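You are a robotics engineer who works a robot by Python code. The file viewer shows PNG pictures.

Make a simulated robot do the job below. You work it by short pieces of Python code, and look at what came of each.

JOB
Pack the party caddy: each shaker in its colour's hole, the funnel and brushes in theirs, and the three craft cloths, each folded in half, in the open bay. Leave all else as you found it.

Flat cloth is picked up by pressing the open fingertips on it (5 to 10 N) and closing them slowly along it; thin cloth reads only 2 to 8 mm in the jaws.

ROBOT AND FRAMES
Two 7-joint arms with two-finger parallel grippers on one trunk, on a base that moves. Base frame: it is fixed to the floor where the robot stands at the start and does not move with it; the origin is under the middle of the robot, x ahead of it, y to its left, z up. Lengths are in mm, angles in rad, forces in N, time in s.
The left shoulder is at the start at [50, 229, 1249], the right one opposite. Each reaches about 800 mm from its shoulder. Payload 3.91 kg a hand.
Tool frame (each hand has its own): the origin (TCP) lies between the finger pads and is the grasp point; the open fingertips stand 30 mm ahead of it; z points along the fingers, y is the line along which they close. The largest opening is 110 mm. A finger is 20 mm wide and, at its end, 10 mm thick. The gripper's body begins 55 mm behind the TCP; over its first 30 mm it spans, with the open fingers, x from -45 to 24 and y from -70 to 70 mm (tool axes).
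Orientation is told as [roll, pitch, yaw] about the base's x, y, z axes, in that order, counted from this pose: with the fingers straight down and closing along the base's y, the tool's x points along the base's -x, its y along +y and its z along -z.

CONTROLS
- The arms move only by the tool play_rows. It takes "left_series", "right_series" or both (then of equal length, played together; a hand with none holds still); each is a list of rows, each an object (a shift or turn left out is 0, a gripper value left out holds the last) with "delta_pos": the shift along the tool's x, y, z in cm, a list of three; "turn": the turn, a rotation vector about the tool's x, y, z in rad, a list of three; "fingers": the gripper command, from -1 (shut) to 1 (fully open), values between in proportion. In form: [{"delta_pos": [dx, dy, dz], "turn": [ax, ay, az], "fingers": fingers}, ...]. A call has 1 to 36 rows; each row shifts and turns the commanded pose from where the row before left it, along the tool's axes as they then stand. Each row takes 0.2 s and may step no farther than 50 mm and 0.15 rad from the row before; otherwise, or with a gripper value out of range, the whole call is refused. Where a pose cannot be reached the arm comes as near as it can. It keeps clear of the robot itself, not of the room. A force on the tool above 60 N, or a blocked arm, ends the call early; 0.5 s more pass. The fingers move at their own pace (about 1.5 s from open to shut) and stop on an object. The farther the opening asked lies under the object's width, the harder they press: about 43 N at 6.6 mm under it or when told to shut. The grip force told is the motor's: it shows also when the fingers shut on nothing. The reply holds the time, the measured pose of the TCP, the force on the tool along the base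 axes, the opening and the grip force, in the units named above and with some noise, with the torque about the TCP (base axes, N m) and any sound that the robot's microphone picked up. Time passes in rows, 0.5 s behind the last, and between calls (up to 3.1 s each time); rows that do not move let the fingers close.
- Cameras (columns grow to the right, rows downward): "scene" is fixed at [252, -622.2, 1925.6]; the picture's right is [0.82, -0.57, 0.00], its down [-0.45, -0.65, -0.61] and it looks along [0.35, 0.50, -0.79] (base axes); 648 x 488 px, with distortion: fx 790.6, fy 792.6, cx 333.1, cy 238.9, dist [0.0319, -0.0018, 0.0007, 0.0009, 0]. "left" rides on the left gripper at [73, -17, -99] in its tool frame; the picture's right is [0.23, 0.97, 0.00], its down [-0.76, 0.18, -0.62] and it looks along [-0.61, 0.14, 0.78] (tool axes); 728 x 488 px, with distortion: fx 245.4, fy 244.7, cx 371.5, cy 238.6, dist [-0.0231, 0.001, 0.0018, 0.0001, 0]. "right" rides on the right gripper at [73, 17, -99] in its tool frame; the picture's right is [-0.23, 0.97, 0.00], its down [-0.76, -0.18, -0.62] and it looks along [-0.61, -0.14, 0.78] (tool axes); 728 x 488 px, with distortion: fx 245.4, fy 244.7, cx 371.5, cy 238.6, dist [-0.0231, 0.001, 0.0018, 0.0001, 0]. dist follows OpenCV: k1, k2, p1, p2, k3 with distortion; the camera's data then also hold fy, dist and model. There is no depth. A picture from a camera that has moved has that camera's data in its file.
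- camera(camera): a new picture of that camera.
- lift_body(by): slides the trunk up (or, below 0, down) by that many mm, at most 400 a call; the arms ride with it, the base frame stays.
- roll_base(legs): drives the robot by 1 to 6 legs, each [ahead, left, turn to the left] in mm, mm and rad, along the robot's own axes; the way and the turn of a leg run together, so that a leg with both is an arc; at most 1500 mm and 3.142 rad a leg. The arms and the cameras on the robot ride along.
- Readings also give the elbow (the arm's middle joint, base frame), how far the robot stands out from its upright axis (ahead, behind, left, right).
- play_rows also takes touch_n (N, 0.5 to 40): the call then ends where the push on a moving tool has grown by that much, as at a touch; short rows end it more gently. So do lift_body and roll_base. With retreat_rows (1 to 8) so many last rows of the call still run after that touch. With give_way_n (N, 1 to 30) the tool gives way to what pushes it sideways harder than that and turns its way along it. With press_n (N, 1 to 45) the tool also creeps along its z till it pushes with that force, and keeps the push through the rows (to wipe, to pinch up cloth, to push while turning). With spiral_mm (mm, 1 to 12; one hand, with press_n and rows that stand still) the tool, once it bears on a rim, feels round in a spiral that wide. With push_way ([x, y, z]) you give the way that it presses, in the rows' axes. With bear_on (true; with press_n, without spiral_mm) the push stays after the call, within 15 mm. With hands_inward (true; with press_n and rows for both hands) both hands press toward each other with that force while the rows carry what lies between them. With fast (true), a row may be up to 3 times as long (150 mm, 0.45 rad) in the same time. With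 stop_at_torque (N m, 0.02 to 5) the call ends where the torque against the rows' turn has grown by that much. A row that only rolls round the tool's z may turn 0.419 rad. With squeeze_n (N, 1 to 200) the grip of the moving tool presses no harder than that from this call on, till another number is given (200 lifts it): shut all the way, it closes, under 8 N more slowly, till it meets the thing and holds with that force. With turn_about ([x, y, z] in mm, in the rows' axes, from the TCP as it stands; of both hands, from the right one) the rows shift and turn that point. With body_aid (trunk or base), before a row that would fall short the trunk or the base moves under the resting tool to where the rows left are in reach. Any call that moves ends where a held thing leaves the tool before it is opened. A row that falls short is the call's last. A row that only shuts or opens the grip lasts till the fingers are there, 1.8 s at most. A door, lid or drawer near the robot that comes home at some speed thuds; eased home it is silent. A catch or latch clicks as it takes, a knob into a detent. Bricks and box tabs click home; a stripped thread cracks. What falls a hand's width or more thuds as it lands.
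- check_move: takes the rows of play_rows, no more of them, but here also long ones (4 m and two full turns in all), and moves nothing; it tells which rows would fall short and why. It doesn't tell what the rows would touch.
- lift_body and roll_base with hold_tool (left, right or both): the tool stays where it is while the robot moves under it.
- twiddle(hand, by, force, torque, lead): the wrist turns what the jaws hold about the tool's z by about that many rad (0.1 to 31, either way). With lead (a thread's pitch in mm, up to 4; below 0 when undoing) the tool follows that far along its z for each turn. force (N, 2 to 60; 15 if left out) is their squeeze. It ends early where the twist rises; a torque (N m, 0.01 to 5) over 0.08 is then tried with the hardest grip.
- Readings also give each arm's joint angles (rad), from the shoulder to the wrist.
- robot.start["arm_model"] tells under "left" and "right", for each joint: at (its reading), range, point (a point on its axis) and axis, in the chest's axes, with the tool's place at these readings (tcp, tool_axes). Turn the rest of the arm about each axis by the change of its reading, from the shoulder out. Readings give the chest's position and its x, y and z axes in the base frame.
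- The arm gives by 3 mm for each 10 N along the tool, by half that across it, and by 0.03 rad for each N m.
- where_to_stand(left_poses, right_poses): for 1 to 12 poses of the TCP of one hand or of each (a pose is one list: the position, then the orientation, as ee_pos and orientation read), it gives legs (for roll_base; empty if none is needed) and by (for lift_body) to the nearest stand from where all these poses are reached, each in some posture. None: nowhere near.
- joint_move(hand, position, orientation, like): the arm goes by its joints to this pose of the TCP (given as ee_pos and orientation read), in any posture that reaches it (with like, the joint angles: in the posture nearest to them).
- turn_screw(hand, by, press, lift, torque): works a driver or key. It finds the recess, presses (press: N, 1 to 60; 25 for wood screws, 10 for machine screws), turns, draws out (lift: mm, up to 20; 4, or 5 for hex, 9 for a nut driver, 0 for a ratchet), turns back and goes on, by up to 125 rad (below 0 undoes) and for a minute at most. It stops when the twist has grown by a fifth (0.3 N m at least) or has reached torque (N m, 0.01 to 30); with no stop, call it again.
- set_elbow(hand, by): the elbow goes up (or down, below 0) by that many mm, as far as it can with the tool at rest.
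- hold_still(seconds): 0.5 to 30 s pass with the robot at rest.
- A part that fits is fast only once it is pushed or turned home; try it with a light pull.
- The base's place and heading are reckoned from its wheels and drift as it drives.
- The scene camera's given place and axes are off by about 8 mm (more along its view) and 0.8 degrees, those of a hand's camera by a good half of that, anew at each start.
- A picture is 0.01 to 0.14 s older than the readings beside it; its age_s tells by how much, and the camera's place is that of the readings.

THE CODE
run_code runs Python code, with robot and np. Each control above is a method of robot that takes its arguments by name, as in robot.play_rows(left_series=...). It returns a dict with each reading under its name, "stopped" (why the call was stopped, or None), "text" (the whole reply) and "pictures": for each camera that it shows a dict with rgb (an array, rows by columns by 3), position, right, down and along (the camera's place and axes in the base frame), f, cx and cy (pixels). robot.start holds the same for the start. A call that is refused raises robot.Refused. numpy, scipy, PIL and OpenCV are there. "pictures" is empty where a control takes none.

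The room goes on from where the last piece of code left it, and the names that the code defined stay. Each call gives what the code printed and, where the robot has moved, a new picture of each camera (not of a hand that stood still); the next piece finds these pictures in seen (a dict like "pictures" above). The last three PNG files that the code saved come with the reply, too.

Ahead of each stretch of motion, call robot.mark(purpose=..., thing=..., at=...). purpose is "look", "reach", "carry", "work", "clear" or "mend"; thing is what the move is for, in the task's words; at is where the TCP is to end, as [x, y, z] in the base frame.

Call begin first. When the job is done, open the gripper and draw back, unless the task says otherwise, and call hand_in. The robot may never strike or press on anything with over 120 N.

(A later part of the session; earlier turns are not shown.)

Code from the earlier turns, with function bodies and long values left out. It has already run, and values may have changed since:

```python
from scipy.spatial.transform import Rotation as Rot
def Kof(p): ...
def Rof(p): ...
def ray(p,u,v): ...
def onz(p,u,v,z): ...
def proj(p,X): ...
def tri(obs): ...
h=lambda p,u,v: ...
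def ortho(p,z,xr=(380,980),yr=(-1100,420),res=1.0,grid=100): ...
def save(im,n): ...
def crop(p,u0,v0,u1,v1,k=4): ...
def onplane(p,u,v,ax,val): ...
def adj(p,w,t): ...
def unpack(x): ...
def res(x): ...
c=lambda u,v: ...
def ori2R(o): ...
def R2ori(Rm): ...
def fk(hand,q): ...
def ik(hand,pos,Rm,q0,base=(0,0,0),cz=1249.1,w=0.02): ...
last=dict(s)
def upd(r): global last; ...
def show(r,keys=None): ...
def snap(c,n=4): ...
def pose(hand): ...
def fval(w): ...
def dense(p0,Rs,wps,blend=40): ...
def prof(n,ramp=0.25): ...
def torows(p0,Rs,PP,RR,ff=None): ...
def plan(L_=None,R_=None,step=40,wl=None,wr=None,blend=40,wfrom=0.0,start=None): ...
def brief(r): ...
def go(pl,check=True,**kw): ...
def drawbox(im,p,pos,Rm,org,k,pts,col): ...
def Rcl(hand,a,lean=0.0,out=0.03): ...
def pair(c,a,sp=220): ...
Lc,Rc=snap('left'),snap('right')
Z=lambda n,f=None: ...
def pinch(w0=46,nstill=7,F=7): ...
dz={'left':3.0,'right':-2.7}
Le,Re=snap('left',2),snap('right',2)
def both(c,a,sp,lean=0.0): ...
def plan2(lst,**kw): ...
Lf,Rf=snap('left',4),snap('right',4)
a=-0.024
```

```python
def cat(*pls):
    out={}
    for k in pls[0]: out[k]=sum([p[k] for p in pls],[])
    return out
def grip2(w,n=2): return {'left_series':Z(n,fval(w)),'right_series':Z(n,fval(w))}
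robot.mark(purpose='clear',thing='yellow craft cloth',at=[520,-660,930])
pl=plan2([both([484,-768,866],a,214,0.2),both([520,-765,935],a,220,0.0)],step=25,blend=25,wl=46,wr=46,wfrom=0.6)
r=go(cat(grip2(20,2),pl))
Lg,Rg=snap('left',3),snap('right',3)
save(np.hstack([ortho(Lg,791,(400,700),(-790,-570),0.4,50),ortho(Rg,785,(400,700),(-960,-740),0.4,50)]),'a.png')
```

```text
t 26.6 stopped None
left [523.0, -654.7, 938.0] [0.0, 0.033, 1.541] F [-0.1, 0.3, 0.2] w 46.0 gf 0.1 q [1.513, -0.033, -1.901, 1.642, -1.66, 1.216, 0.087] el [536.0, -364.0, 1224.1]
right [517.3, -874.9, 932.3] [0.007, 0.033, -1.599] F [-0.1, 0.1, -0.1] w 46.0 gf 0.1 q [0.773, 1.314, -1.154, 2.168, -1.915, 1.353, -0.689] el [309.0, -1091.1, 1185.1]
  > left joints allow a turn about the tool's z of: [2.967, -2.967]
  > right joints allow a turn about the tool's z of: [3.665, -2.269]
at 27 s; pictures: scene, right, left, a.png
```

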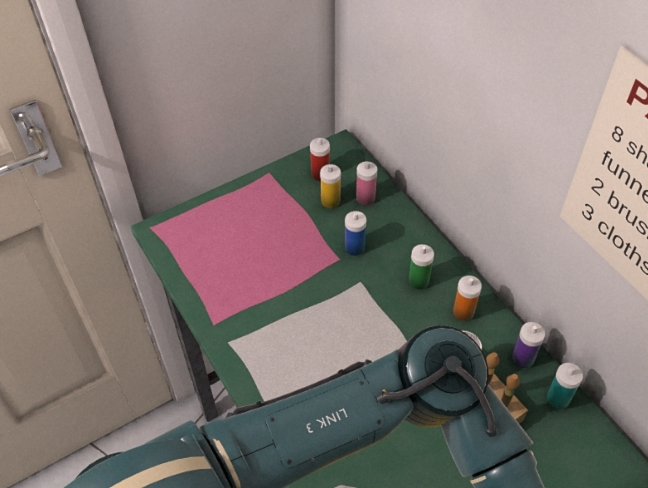

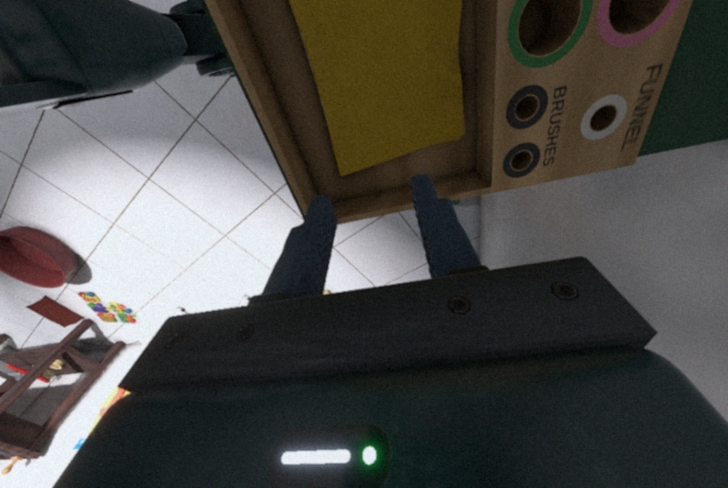

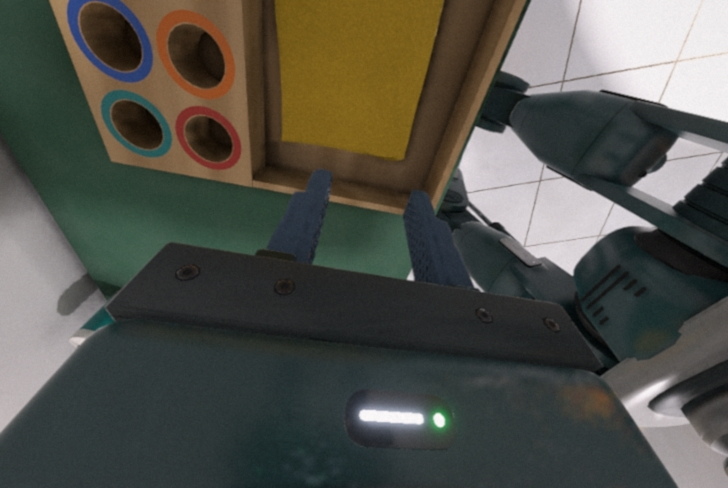

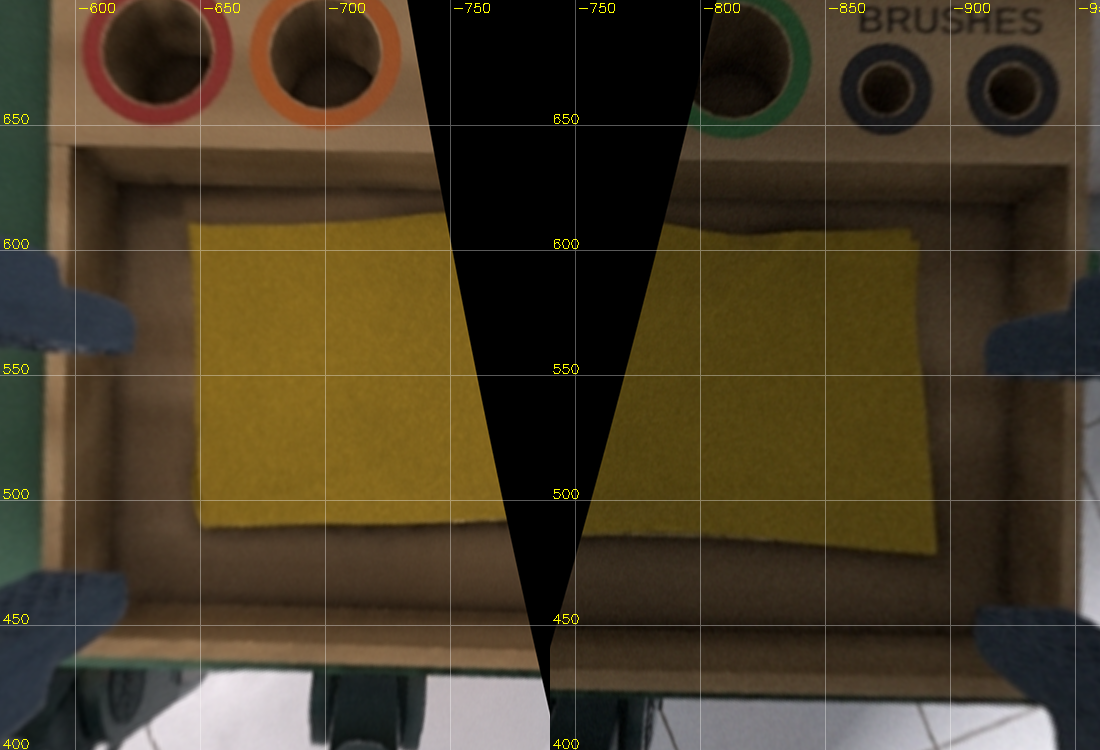

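```python
robot.mark(purpose='reach',thing='white craft cloth',at=[600,2,811])
r=upd(robot.roll_base(legs=[[4,295,0]])); brief(r); print(r['robot x, y, heading'],r['chest position'])
a=-0.088
r=go(plan2([both([588,-108,915],a,218),both([590,-108,878],a,218)],step=42,blend=30))
Lh,Rh=snap('left',3),snap('right',3)
save(np.hstack([ortho(Lh,784,(400,760),(-130,120),0.5,50),ortho(Rh,778,(400,760),(-330,-80),0.5,50)]),'a.png')
```

```text
t 29.7 stopped None
left [523.9, -358.8, 937.9] [-0.002, 0.033, 1.546] F [0.0, 0.4, 0.4] w 46.0 gf 0.2 q [1.513, -0.033, -1.901, 1.644, -1.66, 1.216, 0.089] el [535.9, -68.9, 1224.0]
right [520.0, -579.3, 932.2] [0.007, 0.031, -1.592] F [-0.1, 0.2, 0.1] w 46.0 gf 0.1 q [0.773, 1.314, -1.154, 2.168, -1.916, 1.351, -0.688] el [314.0, -797.1, 1185.0]
[183.7, -275.6, 0.022] [181.2, -274.3, 1248.6]
t 32.6 stopped None
left [599.5, 0.2, 880.6] [0.0, 0.033, 1.482] F [-0.2, 0.3, 0.2] w 46.0 gf 0.0 q [1.539, 0.901, -2.129, 1.768, -1.693, 0.983, -0.777] el [428.2, 190.9, 1234.2]
right [580.2, -216.8, 875.6] [0.004, 0.03, -1.655] F [0.1, 0.2, -0.1] w 46.0 gf 0.0 q [0.925, 0.094, -1.374, 1.461, -2.22, 1.576, -0.178] el [486.1, -508.0, 1067.0]
  > left joints allow a turn about the tool's z of: [2.094, -3.84]
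  > right joints allow a turn about the tool's z of: [3.491, -2.967]
at 33 s; pictures: scene, right, left, a.png
```

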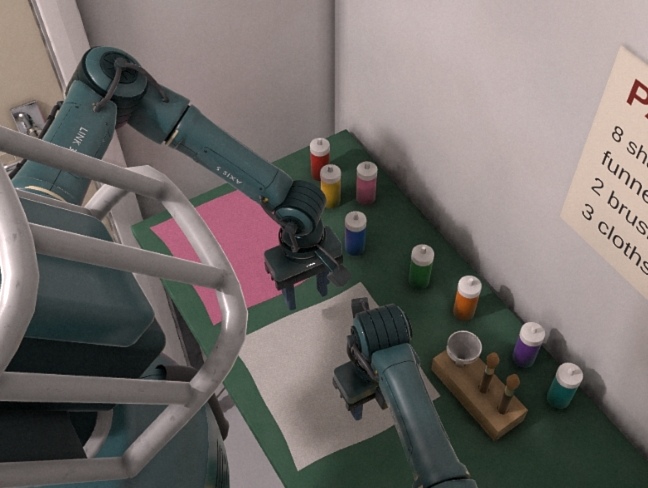

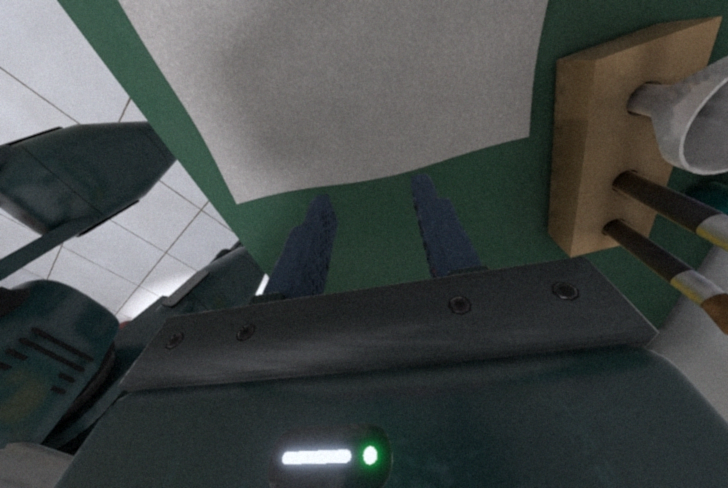

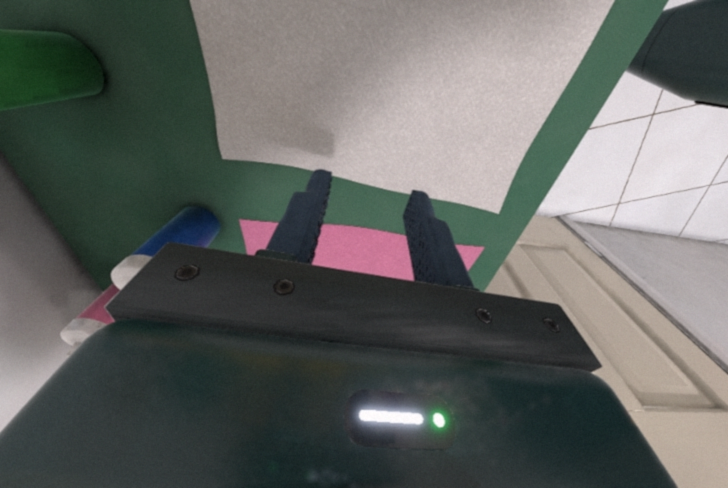

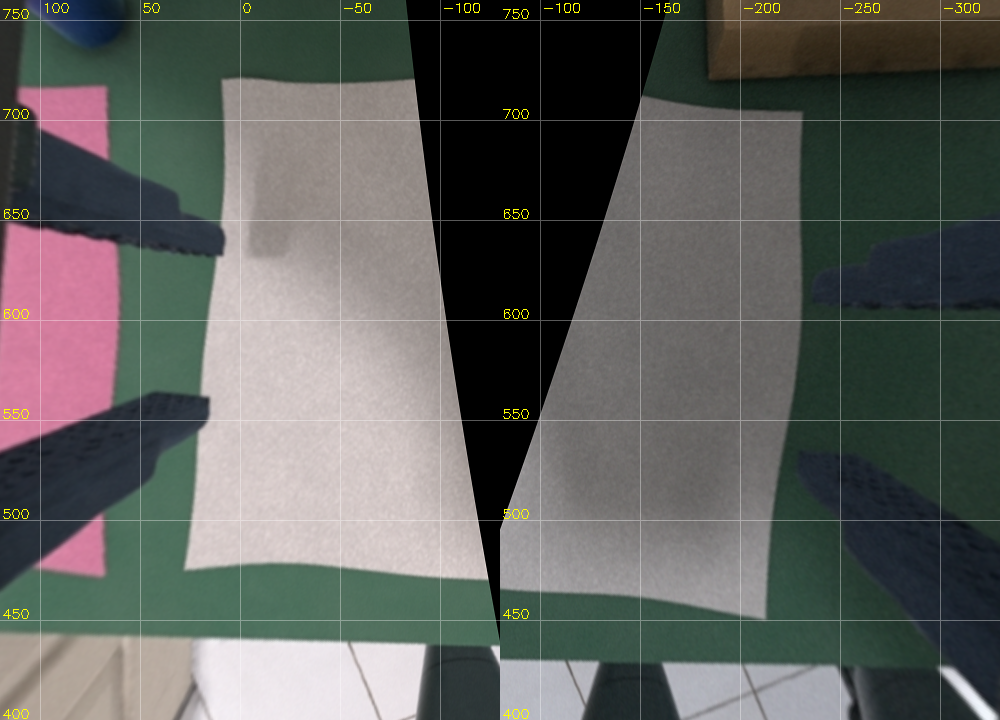

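```python
a=-0.079
robot.mark(purpose='reach',thing='white craft cloth',at=[595,1,813])
r=go(plan2([both([586,-106,816],a,215)],step=25))
robot.mark(purpose='work',thing='white craft cloth',at=[595,1,813])
r=pinch(nstill=5)
Li,Ri=snap('left',2),snap('right',2)
save(np.hstack([ortho(Li,784,(400,760),(-130,120),0.5,50),ortho(Ri,778,(400,760),(-330,-80),0.5,50)]),'a.png')
```

```text
t 33.7 stopped None
left [593.7, 1.0, 819.3] [-0.002, 0.026, 1.492] F [-0.2, 0.4, 0.2] w 46.0 gf 0.1 q [1.396, 0.833, -2.145, 1.655, -1.772, 0.869, -0.745] el [438.0, 176.9, 1201.0]
right [577.4, -213.6, 813.7] [-0.004, 0.033, -1.654] F [0.0, 0.0, 0.2] w 46.0 gf 0.0 q [0.855, 0.059, -1.435, 1.309, -2.271, 1.431, -0.232] el [472.0, -497.8, 1048.9]
  > left joints allow a turn about the tool's z of: [2.269, -3.84]
  > right joints allow a turn about the tool's z of: [3.491, -2.967]
t 38.7 stopped None
left [594.3, 0.1, 813.2] [-0.005, 0.025, 1.494] F [0.5, 0.3, 6.4] w 2.0 gf 43.6 q [1.379, 0.822, -2.14, 1.637, -1.778, 0.859, -0.742] el [440.1, 173.9, 1197.1]
right [576.9, -212.1, 807.3] [-0.003, 0.04, -1.653] F [-0.6, 0.2, 7.7] w 2.0 gf 42.9 q [0.848, 0.052, -1.44, 1.286, -2.272, 1.408, -0.241] el [470.0, -496.0, 1046.9]
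  > left_mean force: [-0.33, 0.54, 6.07]
  > right_mean force: [-0.97, -0.33, 6.21]
  > left joints allow a turn about the tool's z of: [2.269, -3.84]
  > right joints allow a turn about the tool's z of: [3.491, -2.967]
at 39 s; pictures: scene, right, left, a.png
```

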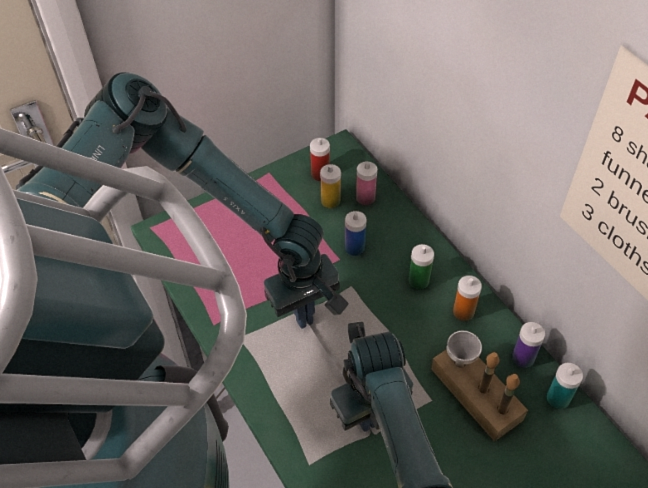

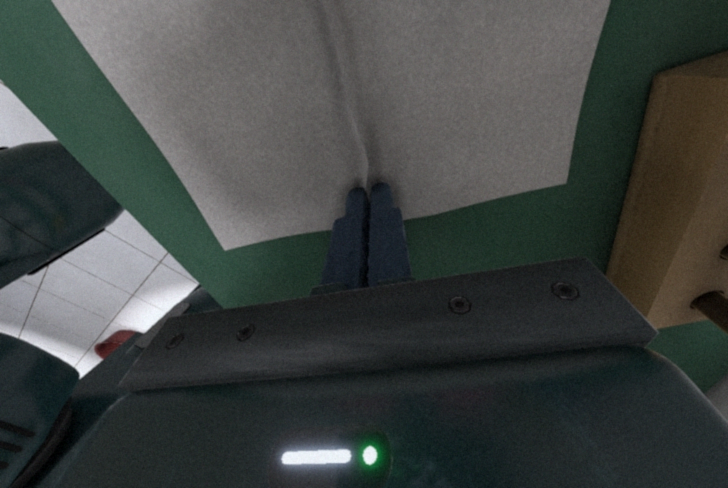

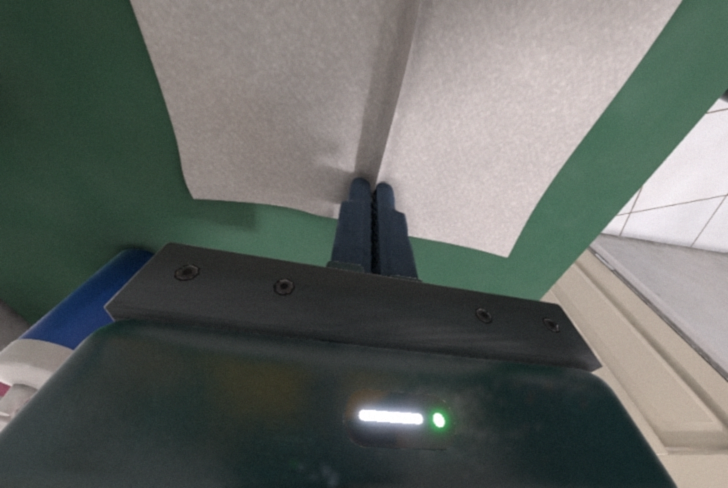

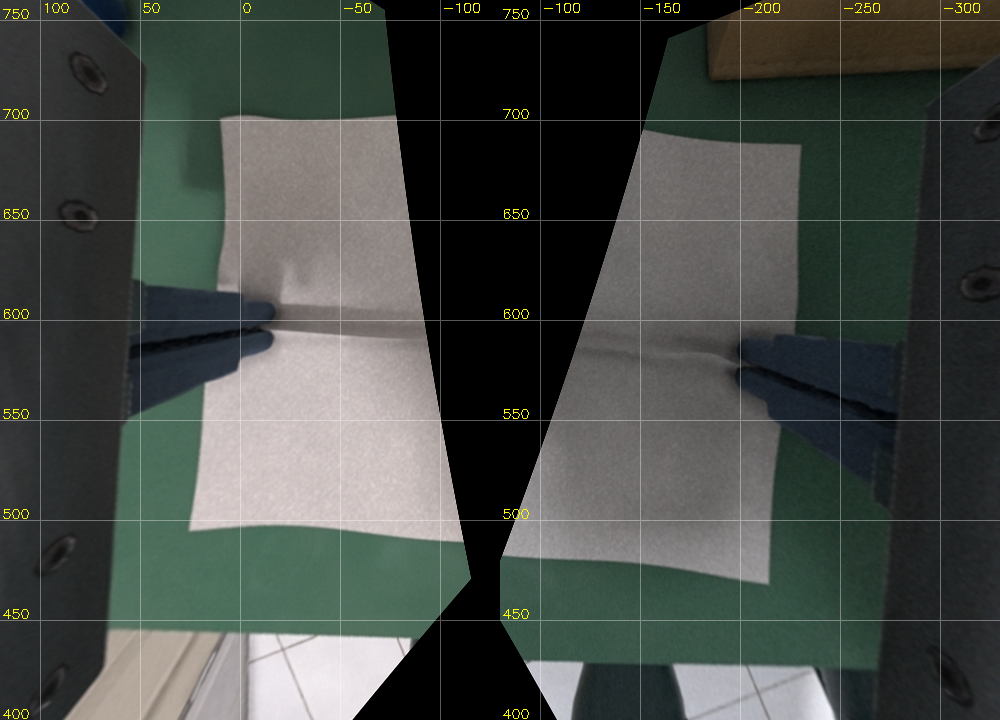

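```python
robot.mark(purpose='carry',thing='white craft cloth',at=[494,-662,832])
r=go(plan2([both([586,-106,950],a,213),both([588,-200,980],-0.06,212),both([590,-472,980],-0.02,212)],step=30,blend=50))
r=upd(robot.roll_base(legs=[[-4,-292,0]])); brief(r); print(r['robot x, y, heading'],r['chest position'])
Lj,Rj=snap('left',3),snap('right',3)
save(np.hstack([ortho(Lj,828,(400,760),(-770,-570),0.4,50),ortho(Rj,822.5,(400,760),(-960,-760),0.4,50)]),'a.png')
```

```text
t 43.6 stopped None
left [592.0, -365.2, 980.2] [0.009, 0.035, 1.546] F [0.1, -0.3, 0.1] w 2.0 gf 43.0 q [1.592, -0.051, -1.847, 1.419, -1.492, 1.267, -0.161] el [535.9, -74.0, 1249.0]
right [588.2, -578.0, 977.3] [-0.001, 0.019, -1.593] F [-0.1, 0.7, -0.1] w 2.0 gf 42.7 q [0.951, 1.157, -1.098, 1.97, -1.815, 1.555, -0.771] el [361.0, -778.2, 1174.0]
  > left joints allow a turn about the tool's z of: [2.793, -3.142]
  > right joints allow a turn about the tool's z of: [3.84, -2.094]
t 46.9 stopped None
left [593.6, -650.8, 979.8] [0.007, 0.033, 1.555] F [0.0, -0.2, -0.3] w 2.0 gf 43.0 q [1.592, -0.051, -1.848, 1.419, -1.494, 1.267, -0.155] el [535.9, -361.1, 1248.9]
right [590.8, -863.6, 977.4] [-0.002, 0.019, -1.59] F [0.0, 0.7, -0.1] w 2.0 gf 42.9 q [0.951, 1.155, -1.098, 1.97, -1.815, 1.555, -0.771] el [364.1, -1065.0, 1173.0]
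[182.0, -563.0, 0.019] [181.8, -562.9, 1248.2]
at 47 s; pictures: scene, right, left, a.png
```

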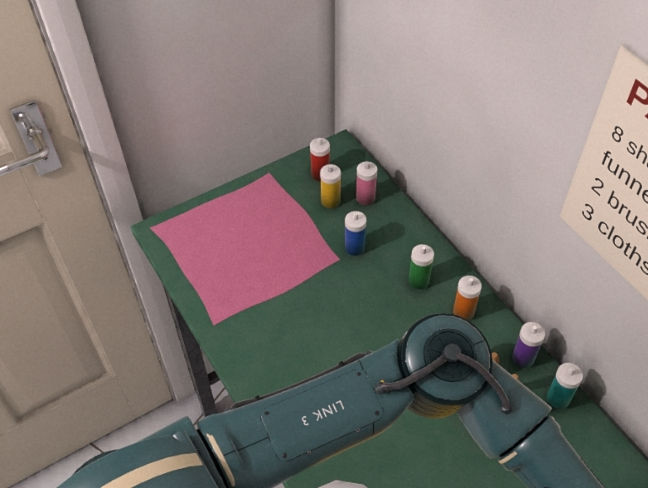

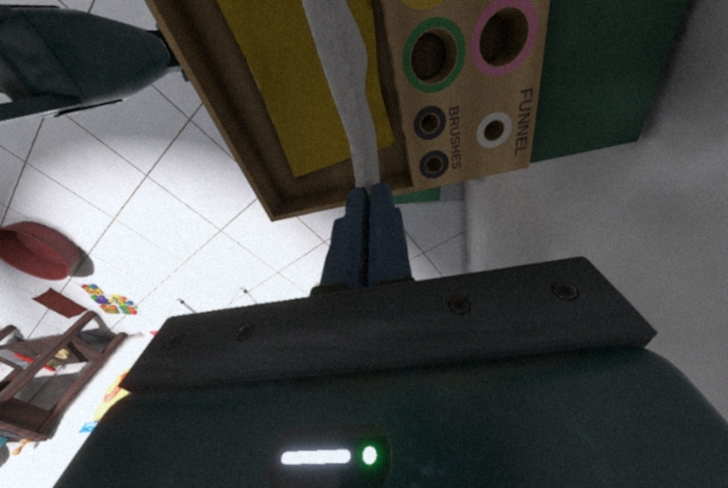

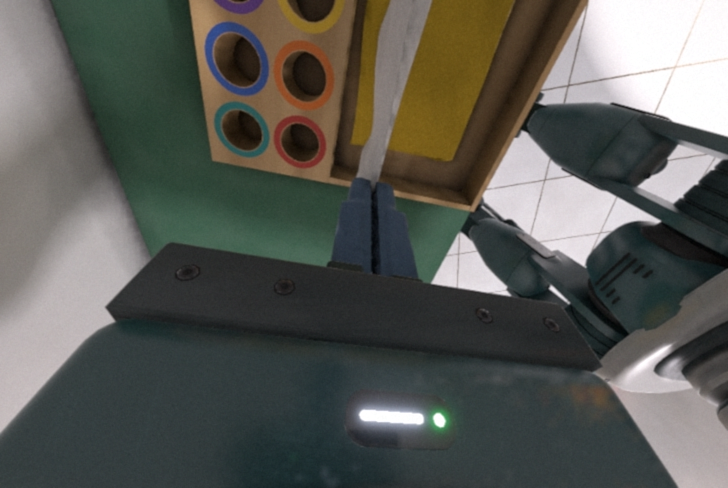

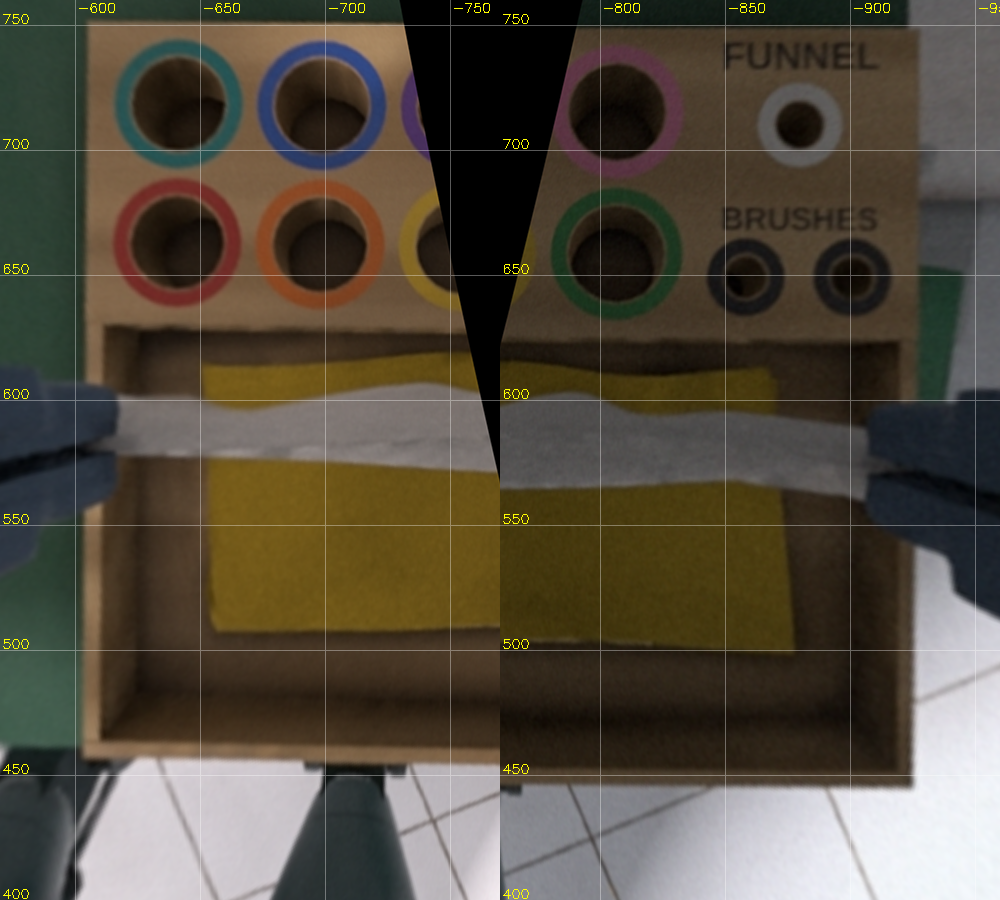

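```python
a=-0.014
robot.mark(purpose='carry',thing='white craft cloth',at=[494,-657,833])
r=go(plan2([both([598,-762,924],a,212),both([546,-763,876],a,212,0.1),both([493,-763,830],a,212,0.2)],step=15,blend=25))
```

```text
t 51.3 stopped None
left [494.4, -658.0, 833.1] [-0.201, 0.028, 1.55] F [-0.1, 0.0, 0.0] w 2.0 gf 43.1 q [1.33, -0.173, -2.126, 1.595, -2.075, 1.121, 0.396] el [519.0, -396.9, 1166.1]
right [491.8, -869.6, 827.2] [0.197, 0.031, -1.576] F [0.2, 0.0, 0.1] w 2.0 gf 43.2 q [0.489, 1.302, -1.286, 2.131, -2.435, 0.969, -0.489] el [296.0, -1083.9, 1160.9]
  > left joints allow a turn about the tool's z of: [3.491, -3.142]
  > right joints allow a turn about the tool's z of: [4.538, -2.618]
at 51 s; pictures: scene, right, left
```

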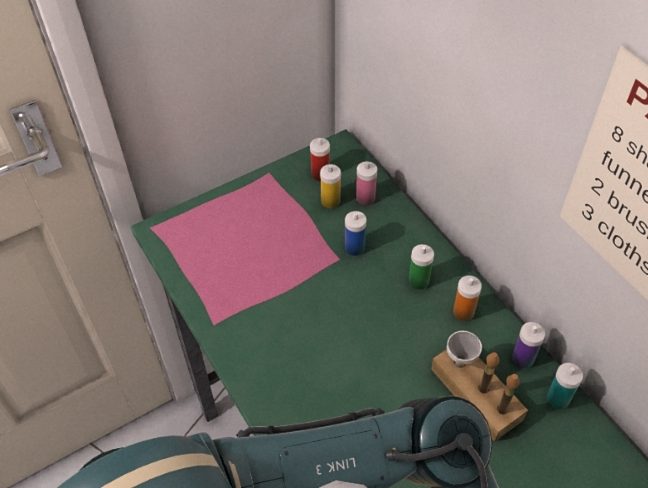

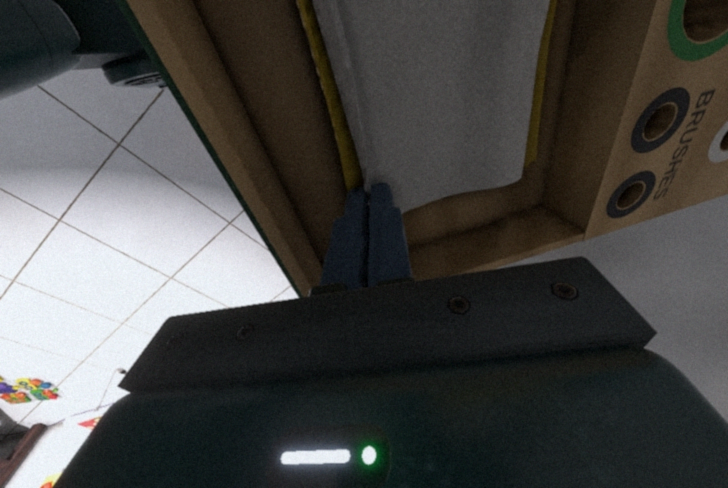

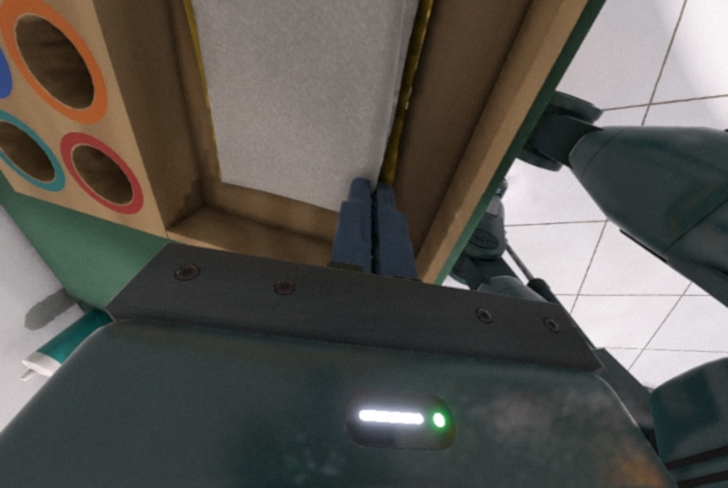

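```python
robot.mark(purpose='clear',thing='white craft cloth',at=[522,-655,938])
pl=plan2([both([485,-763,870],a,214,0.2),both([520,-760,935],a,220,0.0)],step=25,blend=25,wl=46,wr=46,wfrom=0.6)
r=go(cat(grip2(20,2),pl))
Lk,Rk=snap('left',3),snap('right',3)
save(np.hstack([ortho(Lk,794,(400,700),(-790,-570),0.4,50),ortho(Rk,788,(400,700),(-960,-740),0.4,50)]),'a.png')
def elbow_circle(hand,pos,Rm,base,cz=1249):
    Rb=Rot.from_euler('z',base[2]).as_matrix();sh=Rb@np.array([50,229 if hand=='left' else -229,0])+[base[0],base[1],cz]
    w=np.array(pos)-190*Rm[:,2];d=np.linalg.norm(w-sh);u=(w-sh)/d
    if d>610: return d,None
    a_=(310.6**2-300.6**2+d*d)/(2*d);rr=np.sqrt(310.6**2-a_**2);c=sh+u*a_
    return round(d),round(c[1]+rr*np.sqrt(1-u[1]**2))
bl,br=both([597,197,811],-0.01,214)
bl2,br2=both([597,197,950],-0.01,214)
for base in ((180,-150,0.4),(180,-170,0.3),(200,-150,0.3),(200,-200,0.4),(200,-200,0.3),(160,-120,0.4),(200,-180,0.5),(220,-200,0.3)):
    print(base,elbow_circle('left',*bl,base),elbow_circle('left',*bl2,base),elbow_circle('right',*br,base),ik('right',*br,np.array([0.855,0.059,-1.435,1.309,-2.271,1.431,-0.232]),base)[:2])
```

```text
t 53.6 stopped None
left [521.7, -649.4, 938.3] [0.004, 0.033, 1.555] F [0.1, -0.1, 0.1] w 46.0 gf 0.1 q [1.494, -0.037, -1.88, 1.642, -1.674, 1.239, 0.096] el [535.0, -356.8, 1218.1]
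right [517.1, -870.1, 932.4] [0.007, 0.024, -1.59] F [-0.2, 0.1, -0.2] w 46.0 gf 0.0 q [0.73, 1.328, -1.112, 2.183, -1.923, 1.36, -0.686] el [312.1, -1086.0, 1184.8]
  > left joints allow a turn about the tool's z of: [2.967, -2.967]
  > right joints allow a turn about the tool's z of: [3.665, -2.269]
(180, -150, 0.4) (570, 298) (526, 338) (568, -50) (array([ 0.93, -0.1 , -1.34,  0.89, -2.24,  1.35, -0.19]), np.float64(0.01840206164157042))
(180, -170, 0.3) (559, 300) (514, 335) (603, -108) (array([ 0.97, -0.39, -1.35,  0.47, -2.21,  1.25, -0.37]), np.float64(0.09250300293062146))
(200, -150, 0.3) (535, 333) (487, 363) (578, -66) (array([ 0.92, -0.24, -1.38,  0.8 , -2.26,  1.34, -0.22]), np.float64(0.027483321784357306))
(200, -200, 0.4) (577, 261) (533, 300) (598, -111) (array([ 0.96, -0.33, -1.35,  0.56, -2.23,  1.27, -0.25]), np.float64(0.06329439526498229))
(200, -200, 0.3) (558, 283) (512, 315) (np.float64(616.4210241506744), None) (array([ 1.02, -0.4 , -1.57,  0.54, -2.03,  1.18, -0.25]), np.float64(10.630559485501633))
(160, -120, 0.4) (576, 308) (532, 352) (557, -21) (array([ 0.92,  0.01, -1.33,  0.98, -2.23,  1.36, -0.2 ]), np.float64(0.011826074885526169))
(200, -180, 0.5) (588, 254) (545, 301) (562, -58) (array([ 0.91, -0.06, -1.33,  0.94, -2.26,  1.36, -0.09]), np.float64(0.013471282192017047))
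(220, -200, 0.3) (543, 295) (496, 323) (608, -136) (array([ 1.  , -0.4 , -1.57,  0.6 , -2.07,  1.21, -0.19]), np.float64(7.500050037275202))
at 54 s; pictures: scene, right, left, a.png
```

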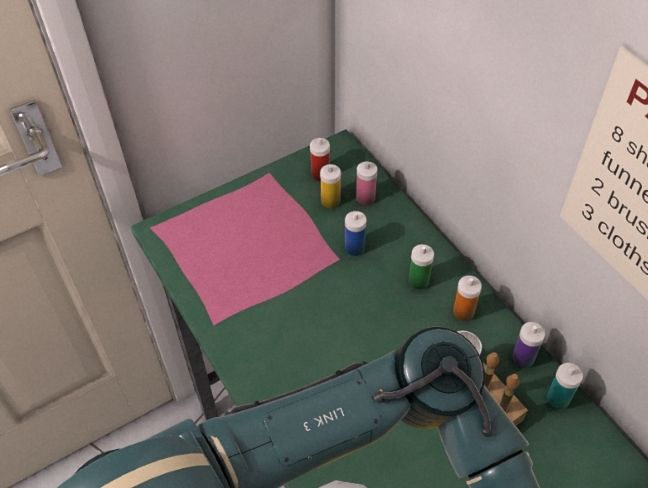

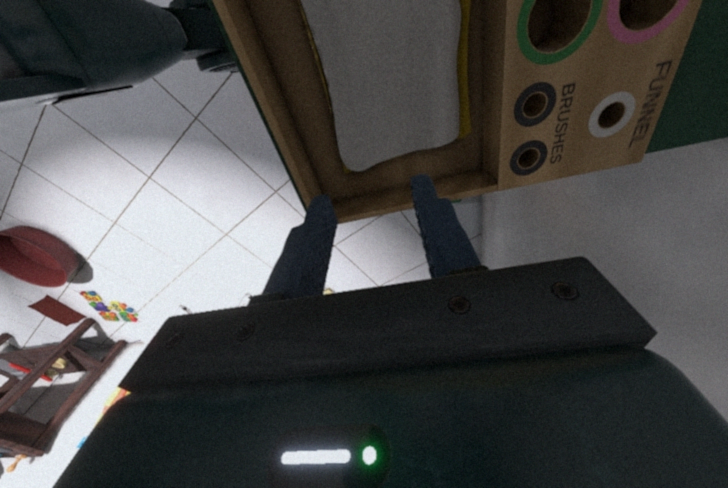

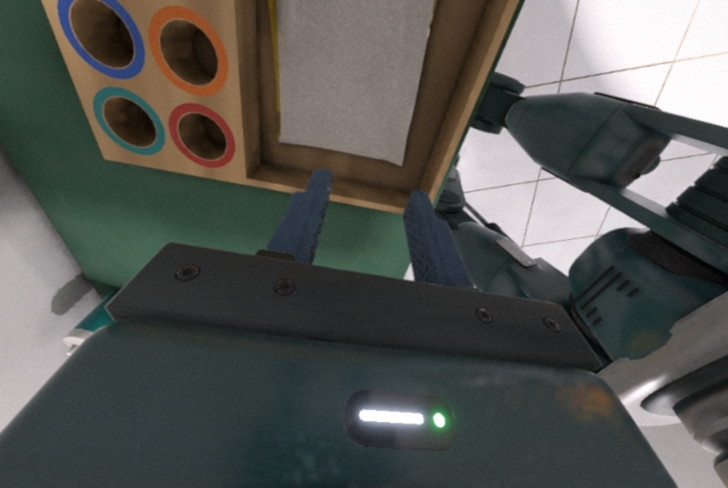

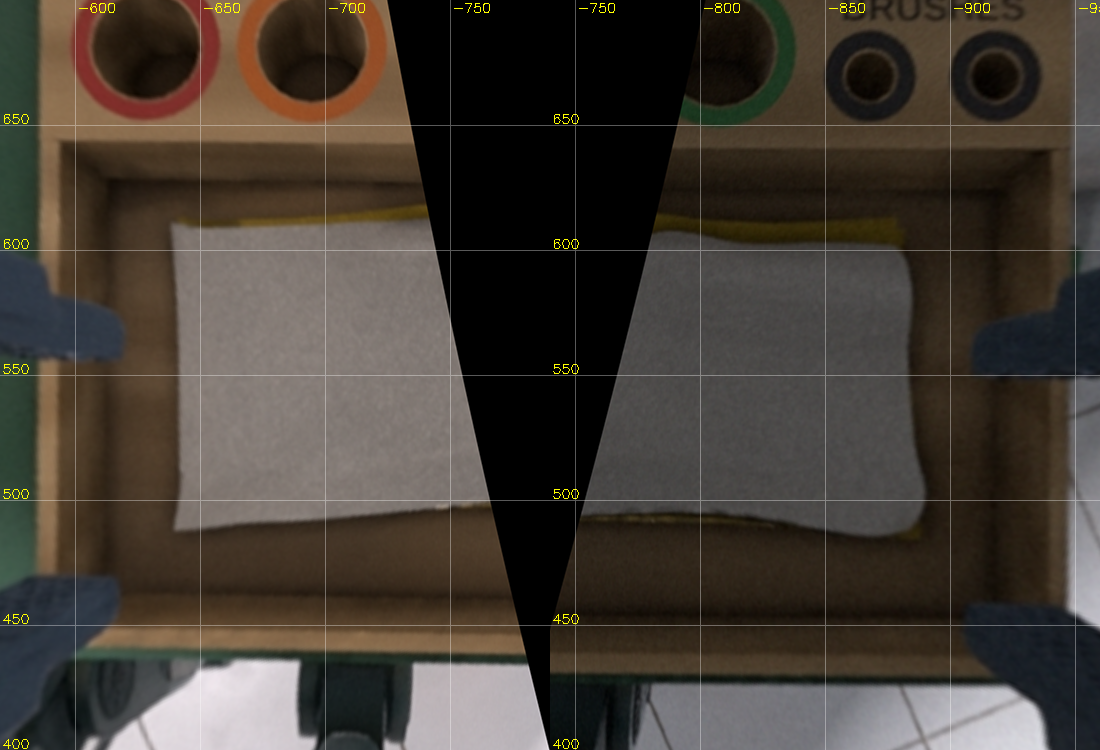

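```python
def gain(im,g): return np.clip(im.astype(float)*g,0,255).astype(np.uint8)
Rk=snap('right',10);Lk=snap('left',6)
save(np.hstack([gain(crop(Rk,280,0,500,220,4),2.6),gain(crop(Lk,250,0,470,220,4),1.4)]),'a.png')
```

```text
at 54 s; pictures: a.png
```

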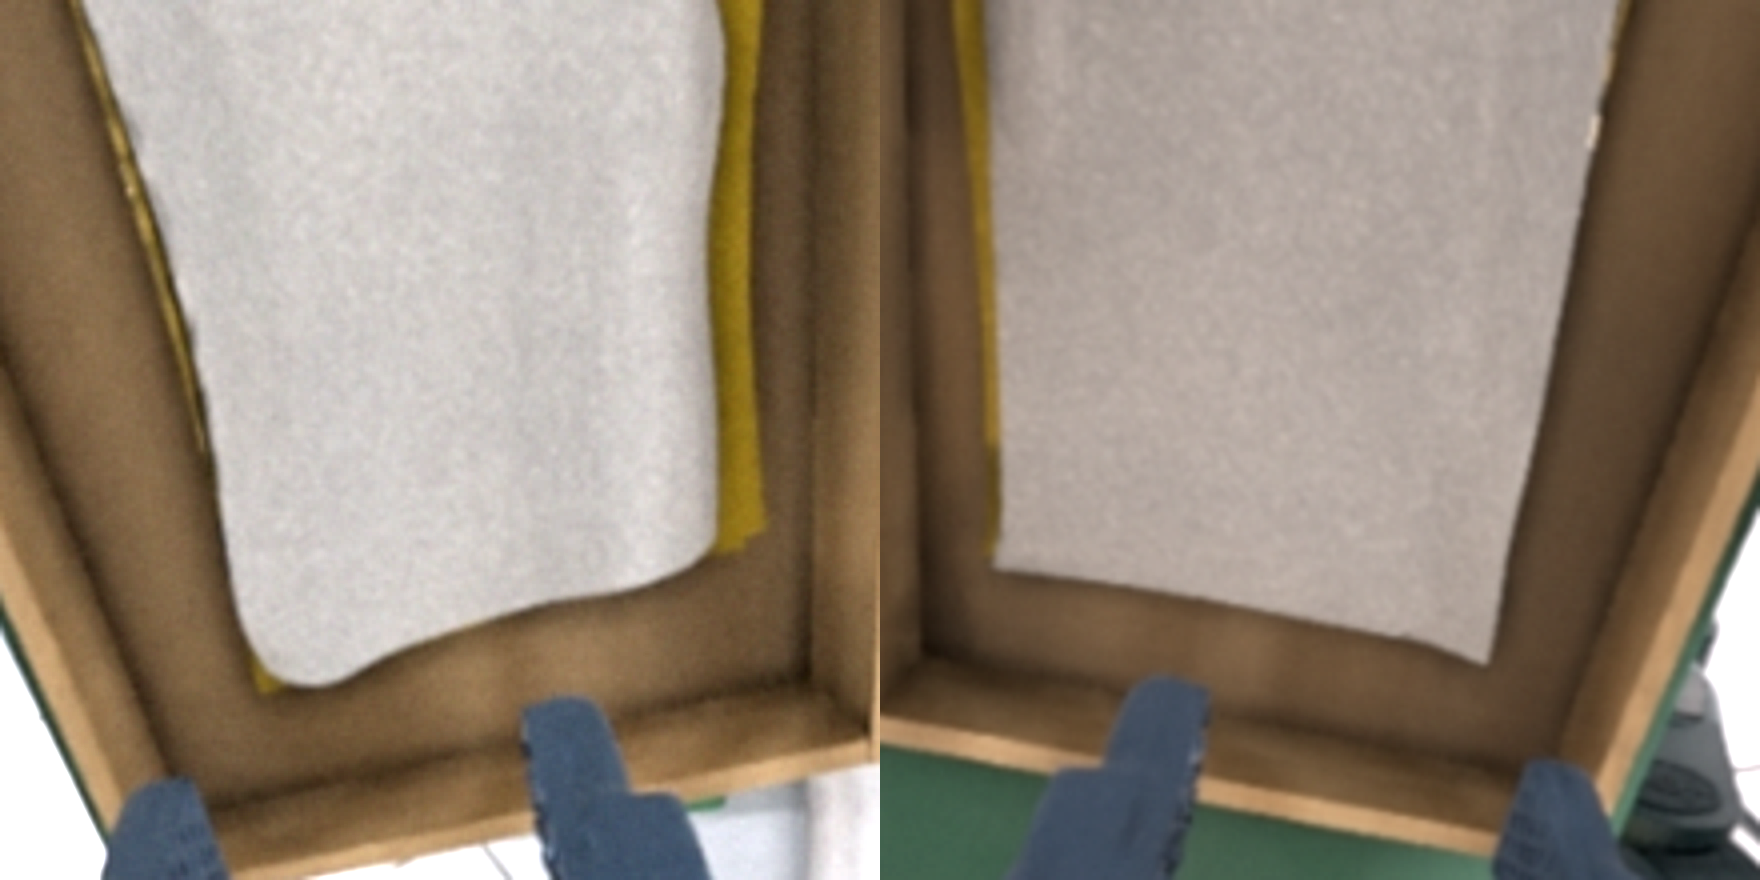

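```python
# camera mounts in tool frame, from the told data
def mount(p,hand):
    pos,Rm=pose(hand); return Rm.T@(p['position']-pos),Rof(p)@Rm
MT={'right':mount(Rk,'right'),'left':mount(Lk,'left')}; print(MT)
def camat(hand,pos,o,tmpl):
    Rm=ori2R(o);q=dict(tmpl);q['position']=np.array(pos)+Rm@MT[hand][0];A=MT[hand][1]@Rm.T
    q['right'],q['down'],q['along']=A; return q
Rp=camat('right',[491.8,-869.6,827.2],[0.197,0.031,-1.576],Rk)
print('white corner',tri([(Rp,523,177),(Rk,458.5,136)]))
print('yellow corner',tri([(Rp,537,158),(Rk,470.5,131.5)]))
print('brush hole',tri([(Rp,632,197),(Rk,528,157)]))
for z in (788,795,802,810):
    print(z,[onz(Rp,u,v,z)[:2].round().tolist() for u,v in((410,207),(440,197),(470,192),(500,187),(523,177),(530,130),(545,40))])
    print(z,[onz(Rk,280+u/4,v/4,z)[:2].round().tolist() for u,v in((380,657),(470,625),(550,601),(640,590),(715,545),(710,270),(725,70))])
```

```text
{'right': (array([ 74.05,  18.22, -99.13]), array([[-0.23,  0.97,  0.  ],
       [-0.76, -0.18, -0.62],
       [-0.61, -0.14,  0.78]])), 'left': (array([ 73.79, -18.12, -97.99]), array([[ 0.23,  0.97,  0.  ],
       [-0.76,  0.18, -0.62],
       [-0.61,  0.14,  0.78]]))}
white corner (array([ 597.13, -877.88,  800.54]), array([2.95, 2.95]))
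yellow corner (array([ 612.32, -876.32,  791.01]), array([0.55, 0.55]))
brush hole (array([ 646.65, -897.29,  829.82]), array([0.61, 0.61]))
788 [[524.0, -885.0], [545.0, -884.0], [567.0, -888.0], [589.0, -891.0], [606.0, -889.0], [607.0, -857.0], [610.0, -811.0]]
788 [[518.0, -887.0], [541.0, -884.0], [562.0, -883.0], [584.0, -886.0], [602.0, -880.0], [604.0, -823.0], [608.0, -791.0]]
795 [[522.0, -881.0], [543.0, -880.0], [563.0, -883.0], [584.0, -886.0], [601.0, -884.0], [601.0, -854.0], [604.0, -811.0]]
795 [[518.0, -884.0], [541.0, -882.0], [561.0, -881.0], [582.0, -884.0], [600.0, -877.0], [602.0, -822.0], [606.0, -792.0]]
802 [[521.0, -876.0], [540.0, -876.0], [559.0, -879.0], [580.0, -882.0], [595.0, -880.0], [596.0, -851.0], [598.0, -810.0]]
802 [[519.0, -882.0], [541.0, -880.0], [560.0, -879.0], [581.0, -881.0], [598.0, -875.0], [600.0, -822.0], [604.0, -792.0]]
810 [[519.0, -871.0], [537.0, -871.0], [555.0, -874.0], [574.0, -877.0], [588.0, -875.0], [589.0, -848.0], [591.0, -809.0]]
810 [[519.0, -879.0], [541.0, -877.0], [559.0, -876.0], [579.0, -878.0], [596.0, -872.0], [598.0, -821.0], [602.0, -792.0]]
at 54 s; pictures: none, as the robot has not moved
```

```python
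def basepose():
    c=np.array(last['chest position']);A=np.array(last['chest axes']); return c[0],c[1],np.arctan2(A[0][1],A[0][0])
def leg_to(x,y,th):
    bx,by,bt=basepose();d=Rot.from_euler('z',-bt).as_matrix()[:2,:2]@[x-bx,y-by];t=th-bt
    k=1 if abs(t)<1e-4 else (t/2)/np.sin(t/2)
    v=k*Rot.from_euler('z',-t/2).as_matrix()[:2,:2]@d; return [float(v[0]),float(v[1]),float(t)]
def drive(x,y,th):
    lg=leg_to(x,y,th);print('leg',lg);r=upd(robot.roll_base(legs=[lg]));brief(r);print(r['robot x, y, heading'],basepose());return r
print(basepose())
robot.mark(purpose='reach',thing='pink craft cloth',at=[598,304,813])
r=drive(200,-182,0.47)
```

```text
(np.float64(181.6), np.float64(-563.4), np.float64(0.023302773229851748))
leg [111.89299024645796, 368.420041792774, 0.4466972267701482]
t 60.4 stopped stopped in leg 1: the robot was blocked (the scanner: something stands in the base's way); the commanded pose is now the measured one
left [562.3, -305.7, 938.4] [0.002, 0.033, 1.84] F [0.0, -0.3, 0.0] w 46.0 gf 0.1 q [1.496, -0.035, -1.88, 1.646, -1.674, 1.239, 0.098] el [492.0, -21.0, 1218.0]
right [620.3, -518.3, 932.3] [0.009, 0.026, -1.304] F [0.0, 0.1, 0.1] w 46.0 gf 0.1 q [0.73, 1.328, -1.112, 2.183, -1.925, 1.36, -0.686] el [483.8, -784.2, 1185.1]
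  > stops so far: 1
  > stopped in leg 1: the robot was blocked (the scanner: something stands in the base's way); the commanded pose is now the measured one
[215.6, -317.5, 0.311] (np.float64(212.1), np.float64(-319.4), np.float64(0.3093219587983275))
at 60 s; pictures: scene, right, left
```

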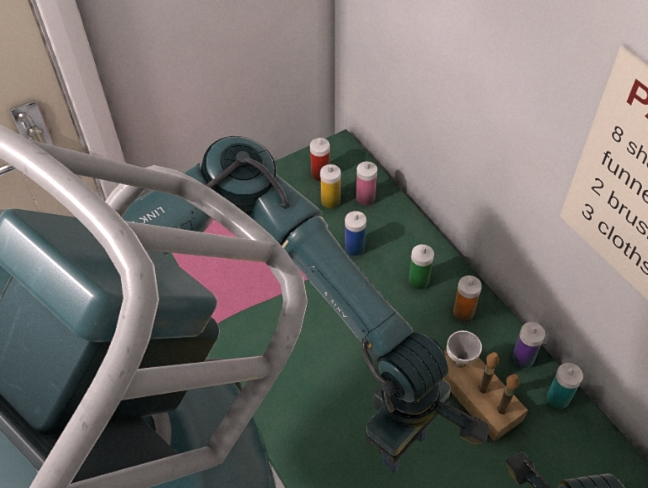

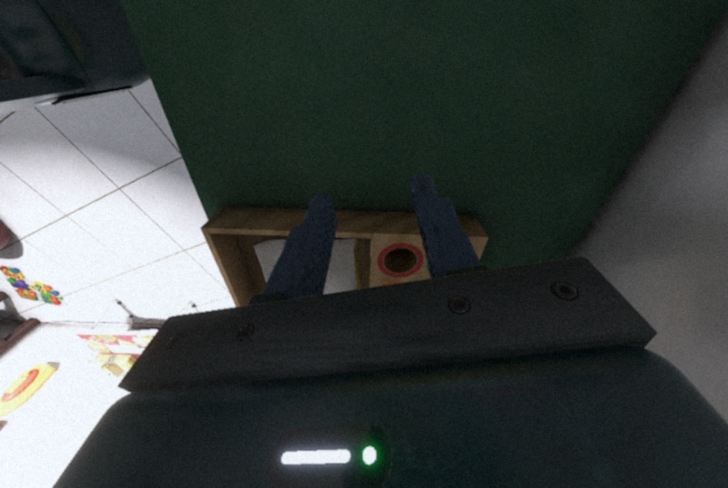

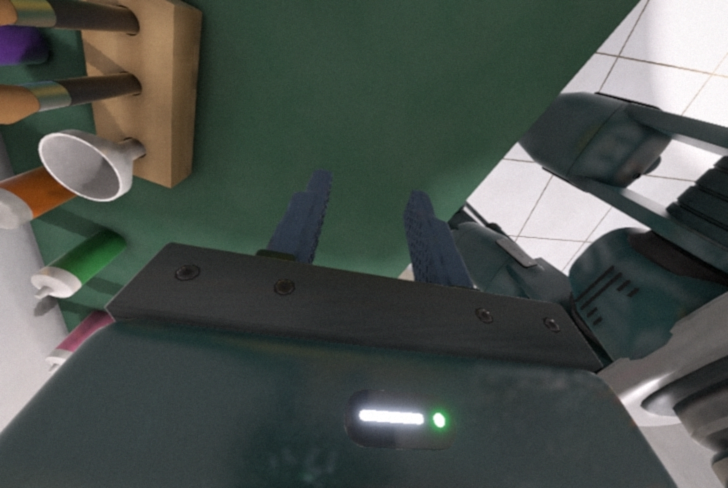

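```python
Lm,Rm_=snap('left',4),snap('right',4)
print(r['text'])
save(np.vstack([np.hstack([gain(crop(Lk,440,0,728,400,2),1.8),gain(crop(Lj,440,0,728,400,2),1.8),gain(crop(Lm,440,0,728,400,2),1.8)])]),'a.png')
save(np.hstack([gain(crop(Re,0,0,300,440,2),2.2),gain(crop(Rc,0,0,300,440,2),2.2),gain(crop(Rm_,0,0,300,440,2),2.2)]),'b.png')
```

```text
t: 60.4
left_ee_pos: [562.3, -305.7, 938.4]
left_orientation: [0.002, 0.033, 1.84]
left_contact_force: [0.0, -0.3, 0.0]
left_wrist_torque: [0.04, 0.01, 0.0]
left_grip_width: 46.0
left_gripper_force: 0.1
left_joint angles: [1.496, -0.035, -1.88, 1.646, -1.674, 1.239, 0.098]
left_elbow: [492.0, -21.0, 1218.0]
right_ee_pos: [620.3, -518.3, 932.3]
right_orientation: [0.009, 0.026, -1.304]
right_contact_force: [0.0, 0.1, 0.1]
right_wrist_torque: [-0.03, 0.0, 0.0]
right_grip_width: 46.0
right_gripper_force: 0.1
right_joint angles: [0.73, 1.328, -1.112, 2.183, -1.925, 1.36, -0.686]
right_elbow: [483.8, -784.2, 1185.1]
trunk travel left (down, up): [-468.0, 35.0]
robot x, y, heading: [215.6, -317.5, 0.311]
stands out: [410.0, 300.0, 300.0, 590.0]
chest position: [212.1, -319.4, 1247.6]
chest axes: [[0.9525, 0.3044, 0.0], [-0.3044, 0.9525, 0.0], [0.0, 0.0, 1.0]]
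stops so far: 1
stopped in leg 1: the robot was blocked (the scanner: something stands in the base's way); the commanded pose is now the measured one
at 60 s; pictures: a.png, b.png
```

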